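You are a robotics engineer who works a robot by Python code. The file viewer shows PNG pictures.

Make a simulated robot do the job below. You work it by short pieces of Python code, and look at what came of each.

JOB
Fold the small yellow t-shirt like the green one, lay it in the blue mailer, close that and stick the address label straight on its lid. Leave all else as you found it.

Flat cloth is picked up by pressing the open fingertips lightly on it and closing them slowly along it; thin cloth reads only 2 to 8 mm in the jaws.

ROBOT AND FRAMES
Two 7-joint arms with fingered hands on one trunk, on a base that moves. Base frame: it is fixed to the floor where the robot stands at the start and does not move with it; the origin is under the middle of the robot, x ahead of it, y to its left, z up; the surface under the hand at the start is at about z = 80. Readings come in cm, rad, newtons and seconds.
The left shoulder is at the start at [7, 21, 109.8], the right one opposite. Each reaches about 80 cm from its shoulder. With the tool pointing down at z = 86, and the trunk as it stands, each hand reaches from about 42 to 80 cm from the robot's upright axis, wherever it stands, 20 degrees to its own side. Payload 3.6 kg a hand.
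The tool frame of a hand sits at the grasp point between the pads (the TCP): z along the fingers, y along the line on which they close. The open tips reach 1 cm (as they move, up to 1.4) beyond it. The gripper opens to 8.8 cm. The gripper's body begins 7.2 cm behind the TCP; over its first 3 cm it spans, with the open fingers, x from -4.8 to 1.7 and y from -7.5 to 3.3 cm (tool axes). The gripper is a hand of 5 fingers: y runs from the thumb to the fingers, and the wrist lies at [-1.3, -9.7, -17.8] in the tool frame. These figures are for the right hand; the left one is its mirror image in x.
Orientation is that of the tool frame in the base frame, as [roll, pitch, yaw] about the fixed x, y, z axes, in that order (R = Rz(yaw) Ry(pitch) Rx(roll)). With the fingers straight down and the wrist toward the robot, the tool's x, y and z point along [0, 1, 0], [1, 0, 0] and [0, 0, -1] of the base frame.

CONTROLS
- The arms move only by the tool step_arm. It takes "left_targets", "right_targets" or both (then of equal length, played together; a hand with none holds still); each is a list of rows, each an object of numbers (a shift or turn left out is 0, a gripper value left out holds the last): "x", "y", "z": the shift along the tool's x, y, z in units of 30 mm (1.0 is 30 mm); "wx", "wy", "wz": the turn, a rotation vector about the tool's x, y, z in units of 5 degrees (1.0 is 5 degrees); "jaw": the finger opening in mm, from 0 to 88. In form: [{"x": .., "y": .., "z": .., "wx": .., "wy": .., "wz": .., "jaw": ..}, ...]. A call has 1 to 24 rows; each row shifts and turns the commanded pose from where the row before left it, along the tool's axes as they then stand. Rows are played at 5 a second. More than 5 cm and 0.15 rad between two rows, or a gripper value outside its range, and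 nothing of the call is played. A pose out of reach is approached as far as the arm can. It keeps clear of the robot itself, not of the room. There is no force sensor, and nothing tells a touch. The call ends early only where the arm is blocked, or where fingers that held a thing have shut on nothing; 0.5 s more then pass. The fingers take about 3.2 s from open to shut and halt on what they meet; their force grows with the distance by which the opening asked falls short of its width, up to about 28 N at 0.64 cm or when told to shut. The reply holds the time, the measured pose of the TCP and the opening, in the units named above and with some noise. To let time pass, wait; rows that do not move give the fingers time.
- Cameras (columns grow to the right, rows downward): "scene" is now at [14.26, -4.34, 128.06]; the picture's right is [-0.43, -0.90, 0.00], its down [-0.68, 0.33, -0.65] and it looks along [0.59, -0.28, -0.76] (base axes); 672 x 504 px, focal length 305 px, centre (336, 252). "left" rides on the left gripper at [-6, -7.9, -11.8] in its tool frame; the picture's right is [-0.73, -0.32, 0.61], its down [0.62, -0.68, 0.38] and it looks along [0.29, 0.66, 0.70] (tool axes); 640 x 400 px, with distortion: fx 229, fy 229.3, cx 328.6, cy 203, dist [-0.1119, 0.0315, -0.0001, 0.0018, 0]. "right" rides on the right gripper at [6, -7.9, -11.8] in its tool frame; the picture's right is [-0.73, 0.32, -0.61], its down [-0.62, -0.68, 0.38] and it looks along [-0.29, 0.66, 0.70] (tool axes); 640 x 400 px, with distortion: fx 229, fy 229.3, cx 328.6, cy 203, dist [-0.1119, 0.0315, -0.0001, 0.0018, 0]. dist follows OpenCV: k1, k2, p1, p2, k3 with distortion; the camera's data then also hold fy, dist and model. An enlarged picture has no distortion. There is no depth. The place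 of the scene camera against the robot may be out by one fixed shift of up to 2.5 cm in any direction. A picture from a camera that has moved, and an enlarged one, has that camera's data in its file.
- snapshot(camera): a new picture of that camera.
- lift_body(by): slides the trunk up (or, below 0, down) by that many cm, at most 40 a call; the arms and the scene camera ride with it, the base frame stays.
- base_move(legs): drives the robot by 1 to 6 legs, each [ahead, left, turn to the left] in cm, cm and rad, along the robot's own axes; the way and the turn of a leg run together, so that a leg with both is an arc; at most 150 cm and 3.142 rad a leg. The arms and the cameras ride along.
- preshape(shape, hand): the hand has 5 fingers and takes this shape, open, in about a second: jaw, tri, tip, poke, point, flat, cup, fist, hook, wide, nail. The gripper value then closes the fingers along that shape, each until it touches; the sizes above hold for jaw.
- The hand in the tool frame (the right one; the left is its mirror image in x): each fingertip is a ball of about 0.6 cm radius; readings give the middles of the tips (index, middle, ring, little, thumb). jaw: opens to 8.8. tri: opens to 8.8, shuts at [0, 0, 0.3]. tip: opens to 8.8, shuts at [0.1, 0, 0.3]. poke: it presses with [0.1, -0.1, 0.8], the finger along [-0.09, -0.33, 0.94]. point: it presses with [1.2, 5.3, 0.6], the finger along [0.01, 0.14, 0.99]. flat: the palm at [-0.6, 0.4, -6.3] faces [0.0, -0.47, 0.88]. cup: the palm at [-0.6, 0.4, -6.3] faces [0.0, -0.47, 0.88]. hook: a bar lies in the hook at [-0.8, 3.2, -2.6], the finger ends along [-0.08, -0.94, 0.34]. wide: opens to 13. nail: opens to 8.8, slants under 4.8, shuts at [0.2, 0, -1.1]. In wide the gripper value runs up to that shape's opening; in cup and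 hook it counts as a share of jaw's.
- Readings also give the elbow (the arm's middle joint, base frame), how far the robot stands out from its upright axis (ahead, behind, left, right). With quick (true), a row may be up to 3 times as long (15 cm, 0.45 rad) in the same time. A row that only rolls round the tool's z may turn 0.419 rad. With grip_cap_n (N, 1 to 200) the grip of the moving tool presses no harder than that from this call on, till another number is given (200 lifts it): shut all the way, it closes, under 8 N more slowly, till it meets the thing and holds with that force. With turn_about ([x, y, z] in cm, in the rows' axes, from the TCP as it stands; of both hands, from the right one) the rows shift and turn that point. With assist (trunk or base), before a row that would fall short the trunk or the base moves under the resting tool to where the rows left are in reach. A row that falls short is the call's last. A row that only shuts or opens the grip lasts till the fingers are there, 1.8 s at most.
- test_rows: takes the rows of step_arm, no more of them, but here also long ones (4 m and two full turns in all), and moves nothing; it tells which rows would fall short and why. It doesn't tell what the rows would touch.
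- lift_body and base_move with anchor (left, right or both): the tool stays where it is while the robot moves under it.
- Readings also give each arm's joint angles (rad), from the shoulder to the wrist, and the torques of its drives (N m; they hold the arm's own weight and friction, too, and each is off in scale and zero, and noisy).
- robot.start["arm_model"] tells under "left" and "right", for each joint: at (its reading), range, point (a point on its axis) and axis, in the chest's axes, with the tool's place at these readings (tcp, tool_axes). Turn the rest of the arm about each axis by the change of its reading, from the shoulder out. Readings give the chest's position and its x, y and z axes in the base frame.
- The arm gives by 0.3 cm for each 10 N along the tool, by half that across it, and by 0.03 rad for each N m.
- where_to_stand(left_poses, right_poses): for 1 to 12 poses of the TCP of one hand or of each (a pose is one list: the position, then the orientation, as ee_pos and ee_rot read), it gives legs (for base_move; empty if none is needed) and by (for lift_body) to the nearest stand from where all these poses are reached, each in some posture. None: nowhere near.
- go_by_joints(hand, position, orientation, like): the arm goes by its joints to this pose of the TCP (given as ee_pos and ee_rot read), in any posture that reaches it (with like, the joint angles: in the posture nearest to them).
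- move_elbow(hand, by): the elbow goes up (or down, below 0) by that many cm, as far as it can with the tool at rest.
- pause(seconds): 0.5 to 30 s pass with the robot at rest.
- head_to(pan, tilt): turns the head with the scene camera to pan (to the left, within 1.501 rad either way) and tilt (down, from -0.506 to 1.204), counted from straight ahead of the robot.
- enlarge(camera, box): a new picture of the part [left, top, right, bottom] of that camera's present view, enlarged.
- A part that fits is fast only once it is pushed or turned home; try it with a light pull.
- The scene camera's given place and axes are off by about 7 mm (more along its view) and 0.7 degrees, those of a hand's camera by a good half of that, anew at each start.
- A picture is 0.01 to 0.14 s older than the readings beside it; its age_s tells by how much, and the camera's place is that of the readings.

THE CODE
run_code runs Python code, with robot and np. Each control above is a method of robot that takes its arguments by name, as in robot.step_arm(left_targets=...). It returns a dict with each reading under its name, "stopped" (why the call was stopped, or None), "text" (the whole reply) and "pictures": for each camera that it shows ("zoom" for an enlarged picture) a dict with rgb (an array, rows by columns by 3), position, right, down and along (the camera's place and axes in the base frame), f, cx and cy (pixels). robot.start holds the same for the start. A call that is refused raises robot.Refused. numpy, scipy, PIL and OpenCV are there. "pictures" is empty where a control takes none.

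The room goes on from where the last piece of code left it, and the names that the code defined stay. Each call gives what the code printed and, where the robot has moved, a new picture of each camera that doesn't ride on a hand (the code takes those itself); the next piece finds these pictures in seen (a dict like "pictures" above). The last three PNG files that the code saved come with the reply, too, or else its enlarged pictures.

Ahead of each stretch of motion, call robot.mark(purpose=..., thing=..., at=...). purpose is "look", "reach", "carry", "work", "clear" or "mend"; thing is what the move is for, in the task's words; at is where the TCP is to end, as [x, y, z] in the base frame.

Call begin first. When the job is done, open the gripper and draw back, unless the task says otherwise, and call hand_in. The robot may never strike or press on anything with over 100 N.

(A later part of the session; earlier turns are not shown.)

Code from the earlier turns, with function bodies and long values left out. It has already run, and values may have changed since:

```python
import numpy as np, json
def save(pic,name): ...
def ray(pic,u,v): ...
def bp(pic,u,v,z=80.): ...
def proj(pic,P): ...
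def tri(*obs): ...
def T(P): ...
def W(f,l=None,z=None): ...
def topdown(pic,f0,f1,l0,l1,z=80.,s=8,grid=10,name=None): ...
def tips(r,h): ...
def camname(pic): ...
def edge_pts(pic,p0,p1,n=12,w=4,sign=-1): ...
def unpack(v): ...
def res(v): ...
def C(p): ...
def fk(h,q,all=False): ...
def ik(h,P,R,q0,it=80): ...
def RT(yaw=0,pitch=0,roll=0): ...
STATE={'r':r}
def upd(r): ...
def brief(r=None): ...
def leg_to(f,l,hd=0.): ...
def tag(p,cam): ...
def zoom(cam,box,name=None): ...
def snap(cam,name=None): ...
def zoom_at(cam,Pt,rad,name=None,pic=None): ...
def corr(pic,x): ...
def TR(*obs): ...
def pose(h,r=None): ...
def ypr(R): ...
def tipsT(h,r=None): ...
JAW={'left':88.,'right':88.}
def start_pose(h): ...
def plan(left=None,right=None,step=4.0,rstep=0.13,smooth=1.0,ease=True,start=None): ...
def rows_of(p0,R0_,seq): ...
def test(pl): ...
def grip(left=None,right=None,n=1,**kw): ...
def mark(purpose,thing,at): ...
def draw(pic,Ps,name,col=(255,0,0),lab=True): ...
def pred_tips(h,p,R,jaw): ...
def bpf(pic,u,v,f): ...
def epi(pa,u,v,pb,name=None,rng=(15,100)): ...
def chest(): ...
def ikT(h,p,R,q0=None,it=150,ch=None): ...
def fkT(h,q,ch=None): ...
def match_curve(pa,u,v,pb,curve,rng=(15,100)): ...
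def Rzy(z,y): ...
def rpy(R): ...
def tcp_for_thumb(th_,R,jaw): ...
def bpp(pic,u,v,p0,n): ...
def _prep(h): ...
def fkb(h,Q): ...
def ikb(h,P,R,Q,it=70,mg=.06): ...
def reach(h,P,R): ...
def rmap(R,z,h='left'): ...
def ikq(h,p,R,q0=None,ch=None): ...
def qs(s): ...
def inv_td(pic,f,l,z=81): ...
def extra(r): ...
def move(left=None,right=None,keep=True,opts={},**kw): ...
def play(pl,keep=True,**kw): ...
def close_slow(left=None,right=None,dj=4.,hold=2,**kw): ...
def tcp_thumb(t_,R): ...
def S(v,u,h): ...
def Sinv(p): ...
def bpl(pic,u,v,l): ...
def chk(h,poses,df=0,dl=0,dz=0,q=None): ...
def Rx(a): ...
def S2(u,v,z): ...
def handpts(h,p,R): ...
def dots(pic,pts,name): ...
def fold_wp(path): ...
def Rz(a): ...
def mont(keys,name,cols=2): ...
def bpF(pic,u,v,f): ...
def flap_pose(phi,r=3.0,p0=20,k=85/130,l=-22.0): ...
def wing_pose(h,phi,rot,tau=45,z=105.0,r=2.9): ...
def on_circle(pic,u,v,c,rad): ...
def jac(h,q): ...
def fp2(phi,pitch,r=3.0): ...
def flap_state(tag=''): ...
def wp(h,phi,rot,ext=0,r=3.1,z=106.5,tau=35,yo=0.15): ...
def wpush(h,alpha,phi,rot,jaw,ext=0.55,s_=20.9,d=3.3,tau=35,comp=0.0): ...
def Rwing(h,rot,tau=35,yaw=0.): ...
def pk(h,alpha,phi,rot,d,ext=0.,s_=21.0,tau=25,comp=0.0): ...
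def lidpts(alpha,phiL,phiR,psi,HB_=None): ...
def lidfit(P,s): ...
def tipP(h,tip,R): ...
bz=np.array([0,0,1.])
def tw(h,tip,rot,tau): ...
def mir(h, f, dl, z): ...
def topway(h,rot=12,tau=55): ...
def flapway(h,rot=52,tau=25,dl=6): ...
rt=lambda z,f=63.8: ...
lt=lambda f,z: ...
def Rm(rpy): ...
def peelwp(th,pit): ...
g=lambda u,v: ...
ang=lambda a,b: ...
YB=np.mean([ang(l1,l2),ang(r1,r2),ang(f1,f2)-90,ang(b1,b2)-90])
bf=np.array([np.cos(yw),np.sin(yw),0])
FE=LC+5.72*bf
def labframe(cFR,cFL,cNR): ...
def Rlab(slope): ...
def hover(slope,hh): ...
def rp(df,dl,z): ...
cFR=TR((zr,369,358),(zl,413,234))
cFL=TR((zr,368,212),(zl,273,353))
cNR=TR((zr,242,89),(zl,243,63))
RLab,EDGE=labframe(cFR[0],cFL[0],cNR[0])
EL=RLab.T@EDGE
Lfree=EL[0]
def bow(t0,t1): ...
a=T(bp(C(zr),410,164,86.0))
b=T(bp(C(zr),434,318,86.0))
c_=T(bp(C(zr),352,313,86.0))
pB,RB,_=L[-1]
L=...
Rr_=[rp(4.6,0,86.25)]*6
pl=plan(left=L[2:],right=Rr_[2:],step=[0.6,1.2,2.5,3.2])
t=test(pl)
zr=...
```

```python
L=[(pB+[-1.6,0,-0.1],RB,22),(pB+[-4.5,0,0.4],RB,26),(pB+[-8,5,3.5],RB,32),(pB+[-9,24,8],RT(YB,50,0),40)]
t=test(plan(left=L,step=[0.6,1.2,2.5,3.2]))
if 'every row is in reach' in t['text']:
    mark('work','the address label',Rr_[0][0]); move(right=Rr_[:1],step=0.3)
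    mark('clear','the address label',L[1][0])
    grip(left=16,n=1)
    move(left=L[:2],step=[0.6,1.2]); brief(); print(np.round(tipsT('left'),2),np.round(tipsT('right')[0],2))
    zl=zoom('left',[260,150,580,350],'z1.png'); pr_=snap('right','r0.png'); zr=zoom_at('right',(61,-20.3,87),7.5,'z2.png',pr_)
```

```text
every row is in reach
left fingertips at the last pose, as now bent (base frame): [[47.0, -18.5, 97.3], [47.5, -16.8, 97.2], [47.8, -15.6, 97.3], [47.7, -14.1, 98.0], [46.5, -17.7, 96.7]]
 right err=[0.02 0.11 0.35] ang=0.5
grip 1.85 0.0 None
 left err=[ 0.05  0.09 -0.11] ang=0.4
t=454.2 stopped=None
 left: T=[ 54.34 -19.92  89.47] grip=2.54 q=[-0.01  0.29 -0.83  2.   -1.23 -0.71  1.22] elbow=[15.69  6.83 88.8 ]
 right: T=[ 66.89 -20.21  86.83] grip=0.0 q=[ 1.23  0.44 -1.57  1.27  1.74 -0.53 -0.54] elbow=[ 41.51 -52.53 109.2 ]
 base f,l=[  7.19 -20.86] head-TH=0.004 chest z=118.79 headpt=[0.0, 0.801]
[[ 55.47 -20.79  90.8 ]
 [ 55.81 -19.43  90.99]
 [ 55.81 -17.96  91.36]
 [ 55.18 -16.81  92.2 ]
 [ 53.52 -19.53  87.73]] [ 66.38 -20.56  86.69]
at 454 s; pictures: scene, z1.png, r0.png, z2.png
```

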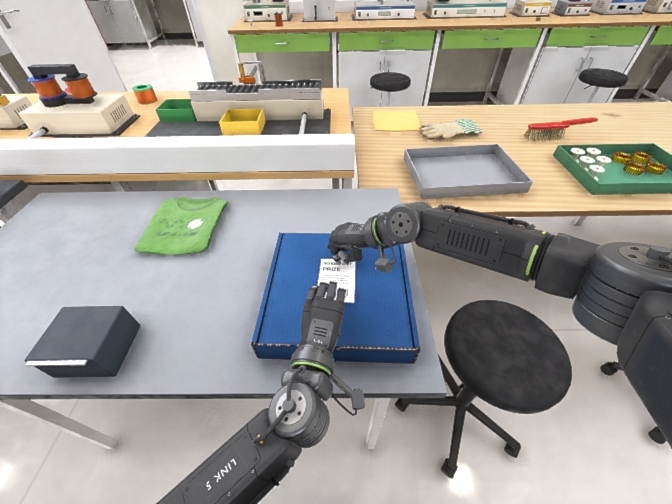

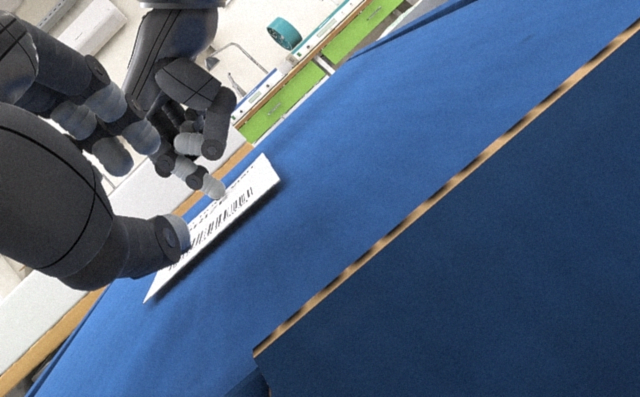

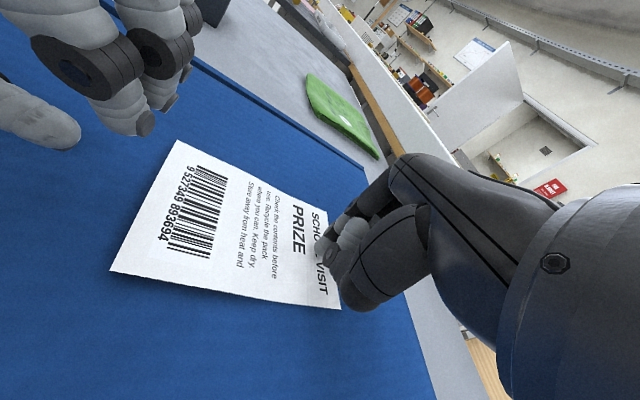

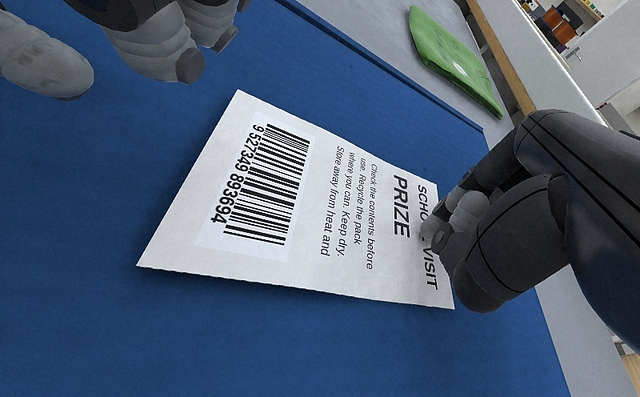

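```python
def dab(df,dl,z=86.25,frm=None):
    w_=[]
    if frm is not None: w_+=[rp(frm[0],frm[1],87.6),rp((frm[0]+df)/2,(frm[1]+dl)/2,88.1)]
    return w_+[rp(df,dl,87.6),rp(df,dl,86.8),rp(df,dl,z)]
Rr_=dab(0.5,0.3,frm=(4.6,0))
L=[(pB+[-6,1.5,1.8],RB,28),(pB+[-8,6,4],RB,32),(pB+[-8.6,14,6.5],RT(YB,54,0),36),(pB+[-9,21,7.7],RT(YB,51,0),40),(pB+[-9,24,8],RT(YB,50,0),40)]
pl=plan(left=L,right=Rr_,step=[2.0,2.5,3.2,3.2,1.6]); t=test(pl)
if 'every row is in reach' in t['text']:
    mark('work','the address label',Rr_[-1][0]); play(pl); print(np.round(tipsT('right')[0],2))
    Rr_=dab(-3.5,0.3,frm=(0.5,0.3)); pl=plan(right=Rr_,step=[1.2,1.6,1.6,0.8,0.35]); t=test(pl)
    if 'every row is in reach' in t['text']:
        mark('work','the address label',Rr_[-1][0]); play(pl); print(np.round(tipsT('right')[0],2))
    brief()
    pl_=snap('left'); zl=zoom_at('left',(62,-20.3,86),7,'z1.png',pl_); pr_=snap('right','r0.png'); zs2=zoom('scene',[286,240,386,315],'z0.png')
```

```text
every row is in reach
left fingertips at the last pose, as now bent (base frame): [[47.8, -18.7, 98.4], [48.4, -17.5, 98.4], [48.8, -16.1, 98.6], [48.8, -14.7, 99.4], [45.7, -17.1, 95.6]]
right fingertips at the last pose, as now bent (base frame): [[47.6, -45.0, 86.1], [47.8, -46.3, 89.9], [48.3, -47.6, 90.6], [48.8, -48.5, 91.0], [47.1, -45.2, 89.5]]
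 left err=[ 0.02  0.02 -0.11] ang=0.2
 right err=[-0.    0.14  0.23] ang=0.4
[ 62.53 -19.71  86.61]
every row is in reach
right fingertips at the last pose, as now bent (base frame): [[44.5, -42.9, 86.1], [44.3, -44.4, 90.0], [44.8, -45.7, 90.6], [45.3, -46.6, 91.1], [43.6, -43.3, 89.5]]
 right err=[-0.    0.15  0.22] ang=0.1
[ 58.63 -19.43  86.48]
t=459.7 stopped=None
 left: T=[49.77  4.02 97.08] grip=3.91 q=[-0.5   1.03 -0.17  2.5  -0.78 -0.79  1.52] elbow=[  8.67  25.96 103.2 ]
 right: T=[ 58.75 -19.69  86.74] grip=0.0 q=[ 1.29  0.59 -1.73  1.67  1.27 -0.41  0.03] elbow=[ 40.11 -56.61 110.9 ]
 base f,l=[  7.19 -20.87] head-TH=0.004 chest z=118.85 headpt=[0.0, 0.801]
at 460 s; pictures: scene, z1.png, r0.png, z0.png
```

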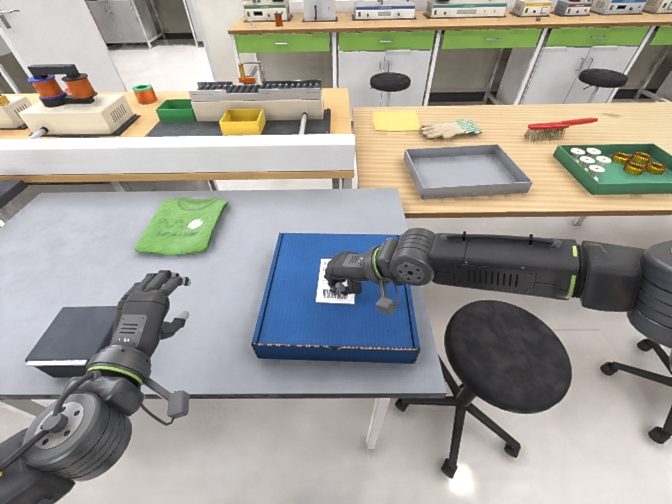

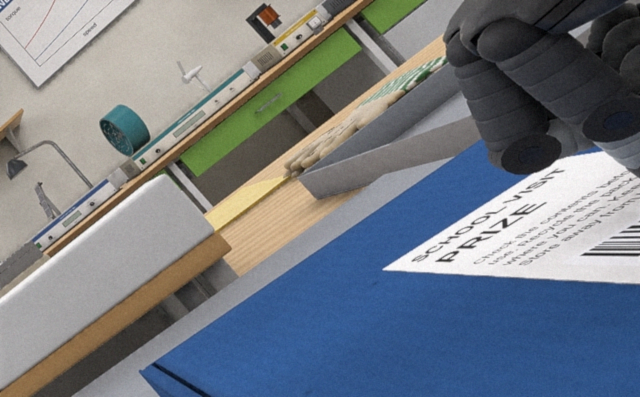

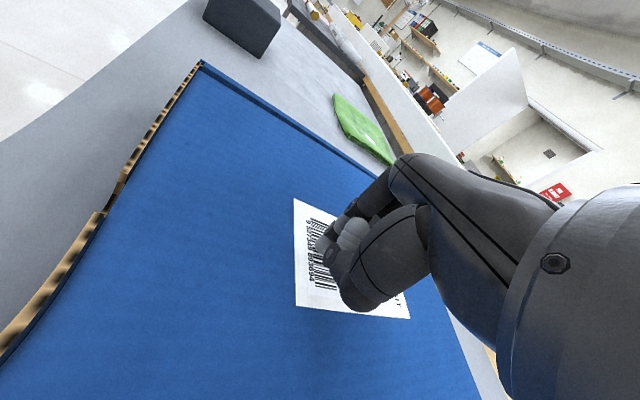

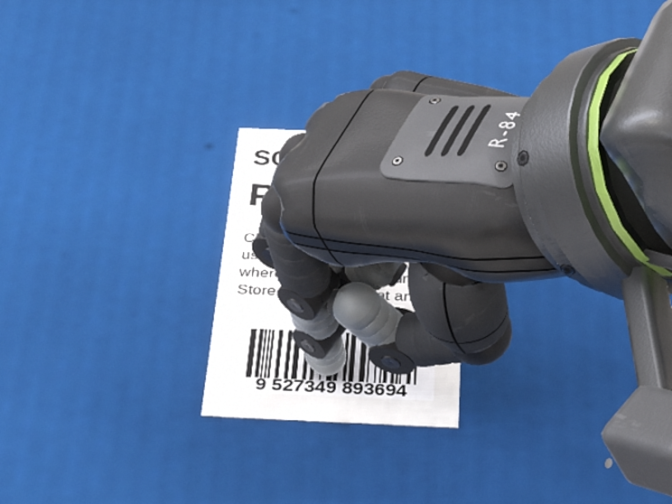

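```python
prev=(-3.5,0.3); ok=True
for c2 in((-4.3,2.9),(5.1,2.9),(5.1,-2.5),(-4.3,-2.5)):
    Rr_=dab(*c2,z=86.25,frm=prev); pl=plan(right=Rr_,step=[1.3,2.4,2.4,0.9,0.4]); t=robot.test_rows(right_targets=rows_of(*pose('right'),pl['right'][1]))
    if 'every row is in reach' not in t['text']: print(t['text']); ok=False; break
    mark('work','the address label',Rr_[-1][0]); play(pl); print(c2,np.round(tipsT('right')[0],2),STATE['r']['stopped']); prev=c2
    if STATE['r']['stopped']: ok=False; break
if ok:
    Rr_=[rp(*prev,89),(np.array([56,-30,96.]),RT(55,15,0),None),(np.array([53,-42,100.]),RT(35,22,0),None)]
    pl=plan(right=Rr_,step=[1.5,3,3.2]); t=test(pl)
    if 'every row is in reach' in t['text']:
        mark('clear','the address label',Rr_[-1][0]); play(pl)
brief()
zs=zoom('scene',[236,220,436,370],'z0.png'); pl_=snap('left'); zl=zoom_at('left',(60,-20.3,86),12,'z1.png',pl_); pr_=snap('right','r0.png')
```

```text
right err=[0.01 0.17 0.21] ang=0.0
(-4.3, 2.9) [ 57.94 -16.78  86.47] None
 right err=[0.   0.18 0.34] ang=0.3
(5.1, 2.9) [ 67.32 -17.11  86.61] None
 right err=[0.   0.18 0.34] ang=0.3
(5.1, -2.5) [ 67.13 -22.51  86.61] None
 right err=[0.01 0.2  0.2 ] ang=0.2
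(-4.3, -2.5) [ 57.74 -22.15  86.46] None
every row is in reach
right fingertips at the last pose, as now bent (base frame): [[30.1, -60.4, 99.5], [28.4, -61.7, 103.3], [28.1, -63.1, 103.8], [28.0, -64.1, 104.2], [28.4, -60.4, 102.8]]
 right err=[ 0.02  0.08 -0.02] ang=0.2
t=469.8 stopped=None
 left: T=[49.85  3.95 97.06] grip=3.91 q=[-0.5   1.03 -0.17  2.5  -0.77 -0.8   1.52] elbow=[  8.76  26.   103.1 ]
 right: T=[ 53.02 -41.92  99.98] grip=0.0 q=[ 1.29  1.46 -1.5   2.33  0.89 -0.48  0.6 ] elbow=[ 20.19 -72.28 117.2 ]
 base f,l=[  7.19 -20.86] head-TH=0.004 chest z=118.73 headpt=[0.0, 0.801]
at 470 s; pictures: scene, z0.png, z1.png, r0.png
```

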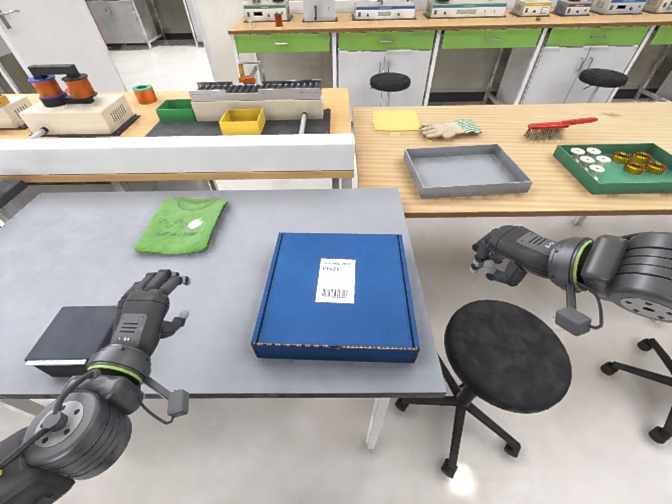

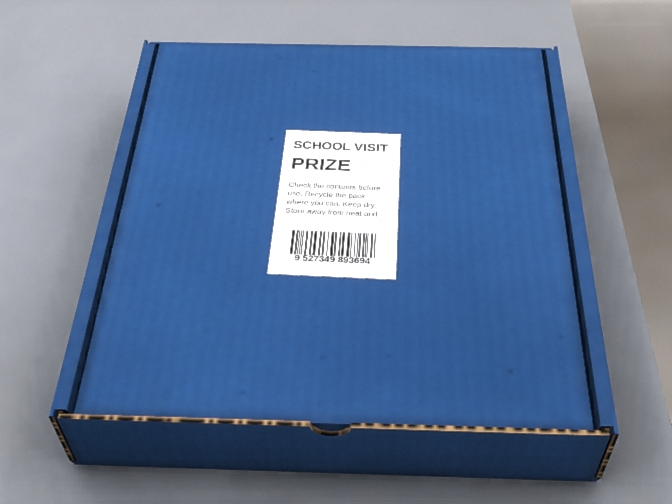

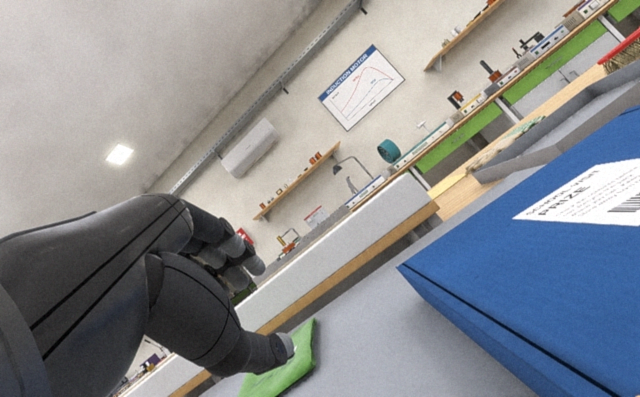

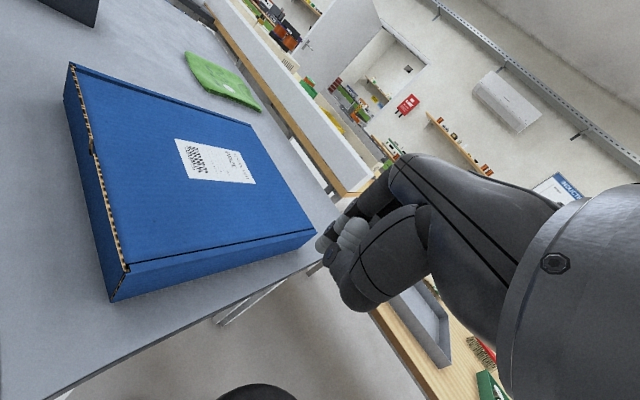

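```python
g=lambda u,v: T(bp(C(zs),u,v,85.95))
A,B,Cc,D=g(286,130),g(401,133),g(397,279),g(267,275)
l1,l2,r1,r2=g(160,44),g(75,411),g(540,50),g(593,428); f1,f2=g(85,414),g(585,429)
print('label',np.round([ang(A,D),ang(B,Cc),ang(A,B)-90,ang(D,Cc)-90],2),np.round((A+B+Cc+D)/4,2),'size',np.linalg.norm(A-D).round(2),np.linalg.norm(A-B).round(2))
print('lid',np.round([ang(l1,l2),ang(r1,r2),ang(f1,f2)-90],2),np.round((l1+l2+r1+r2)/4,2))
mark('clear','the mailer',pose('right')[0])
grip(left=88,n=1,grip_cap_n=200)
r=upd(robot.preshape(shape='jaw',hand='right')); JAW['right']=88.
brief()
zr=zoom('right',[50,50,350,310],'z2.png'); zs=zoom('scene',[236,220,436,370],'z0.png'); zg=zoom('scene',[0,180,280,390],'z1.png')
```

```text
label [-3.17 -3.23 -2.56 -2.39] [ 62.33 -20.    85.95] size 11.6 7.67
lid [-1.79 -1.94 -1.93] [ 61.97 -20.2   85.95]
grip 8.12 0.0 None
t=472.1 stopped=None
 left: T=[49.82  3.94 97.07] grip=8.12 q=[-0.5   1.03 -0.17  2.5  -0.77 -0.8   1.52] elbow=[  8.76  26.   103.1 ]
 right: T=[ 53.   -41.9   99.99] grip=8.14 q=[ 1.29  1.46 -1.5   2.33  0.9  -0.48  0.6 ] elbow=[ 20.28 -72.24 117.2 ]
 base f,l=[  7.19 -20.87] head-TH=0.004 chest z=118.73 headpt=[0.0, 0.801]
at 473 s; pictures: scene, z2.png, z0.png, z1.png
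```

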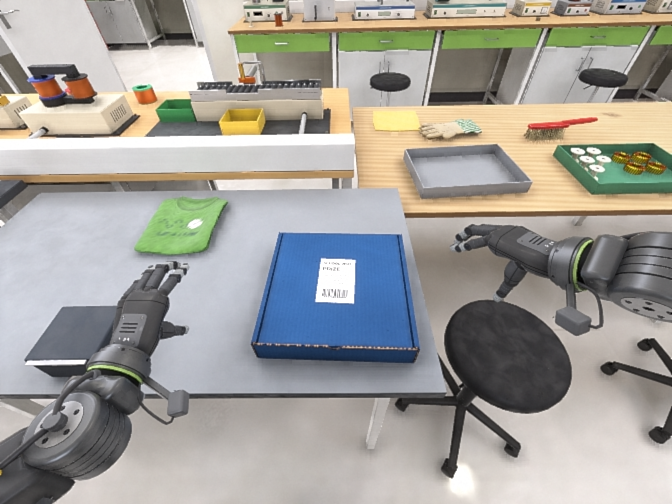

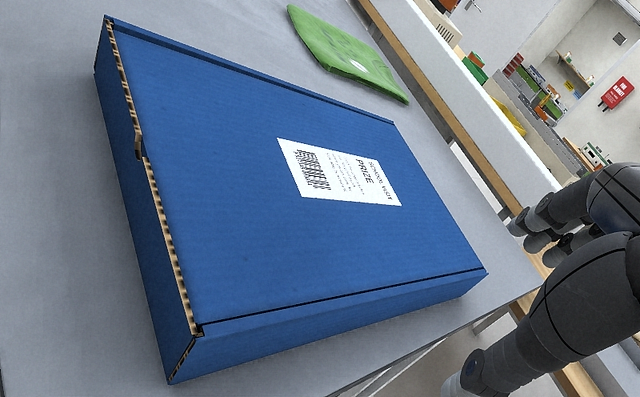

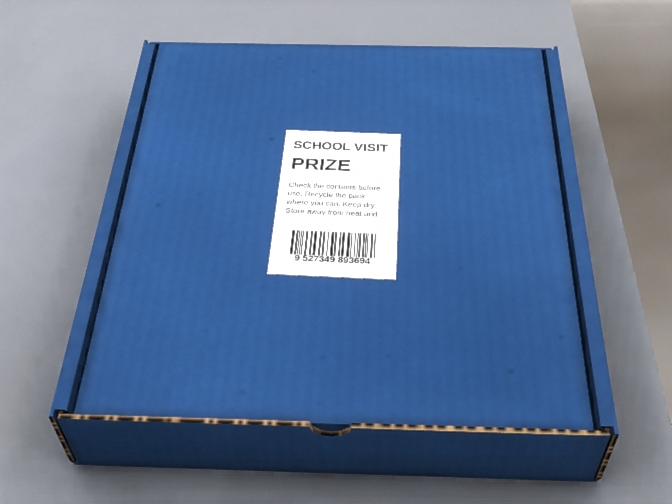

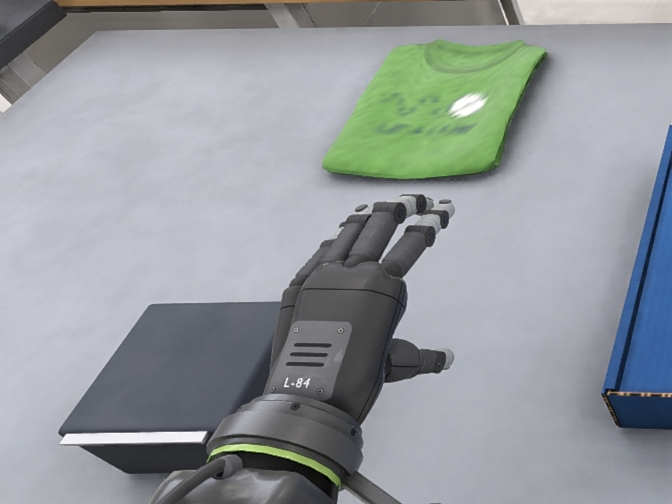

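Request:
hand_in()

```text
Handed in.
```

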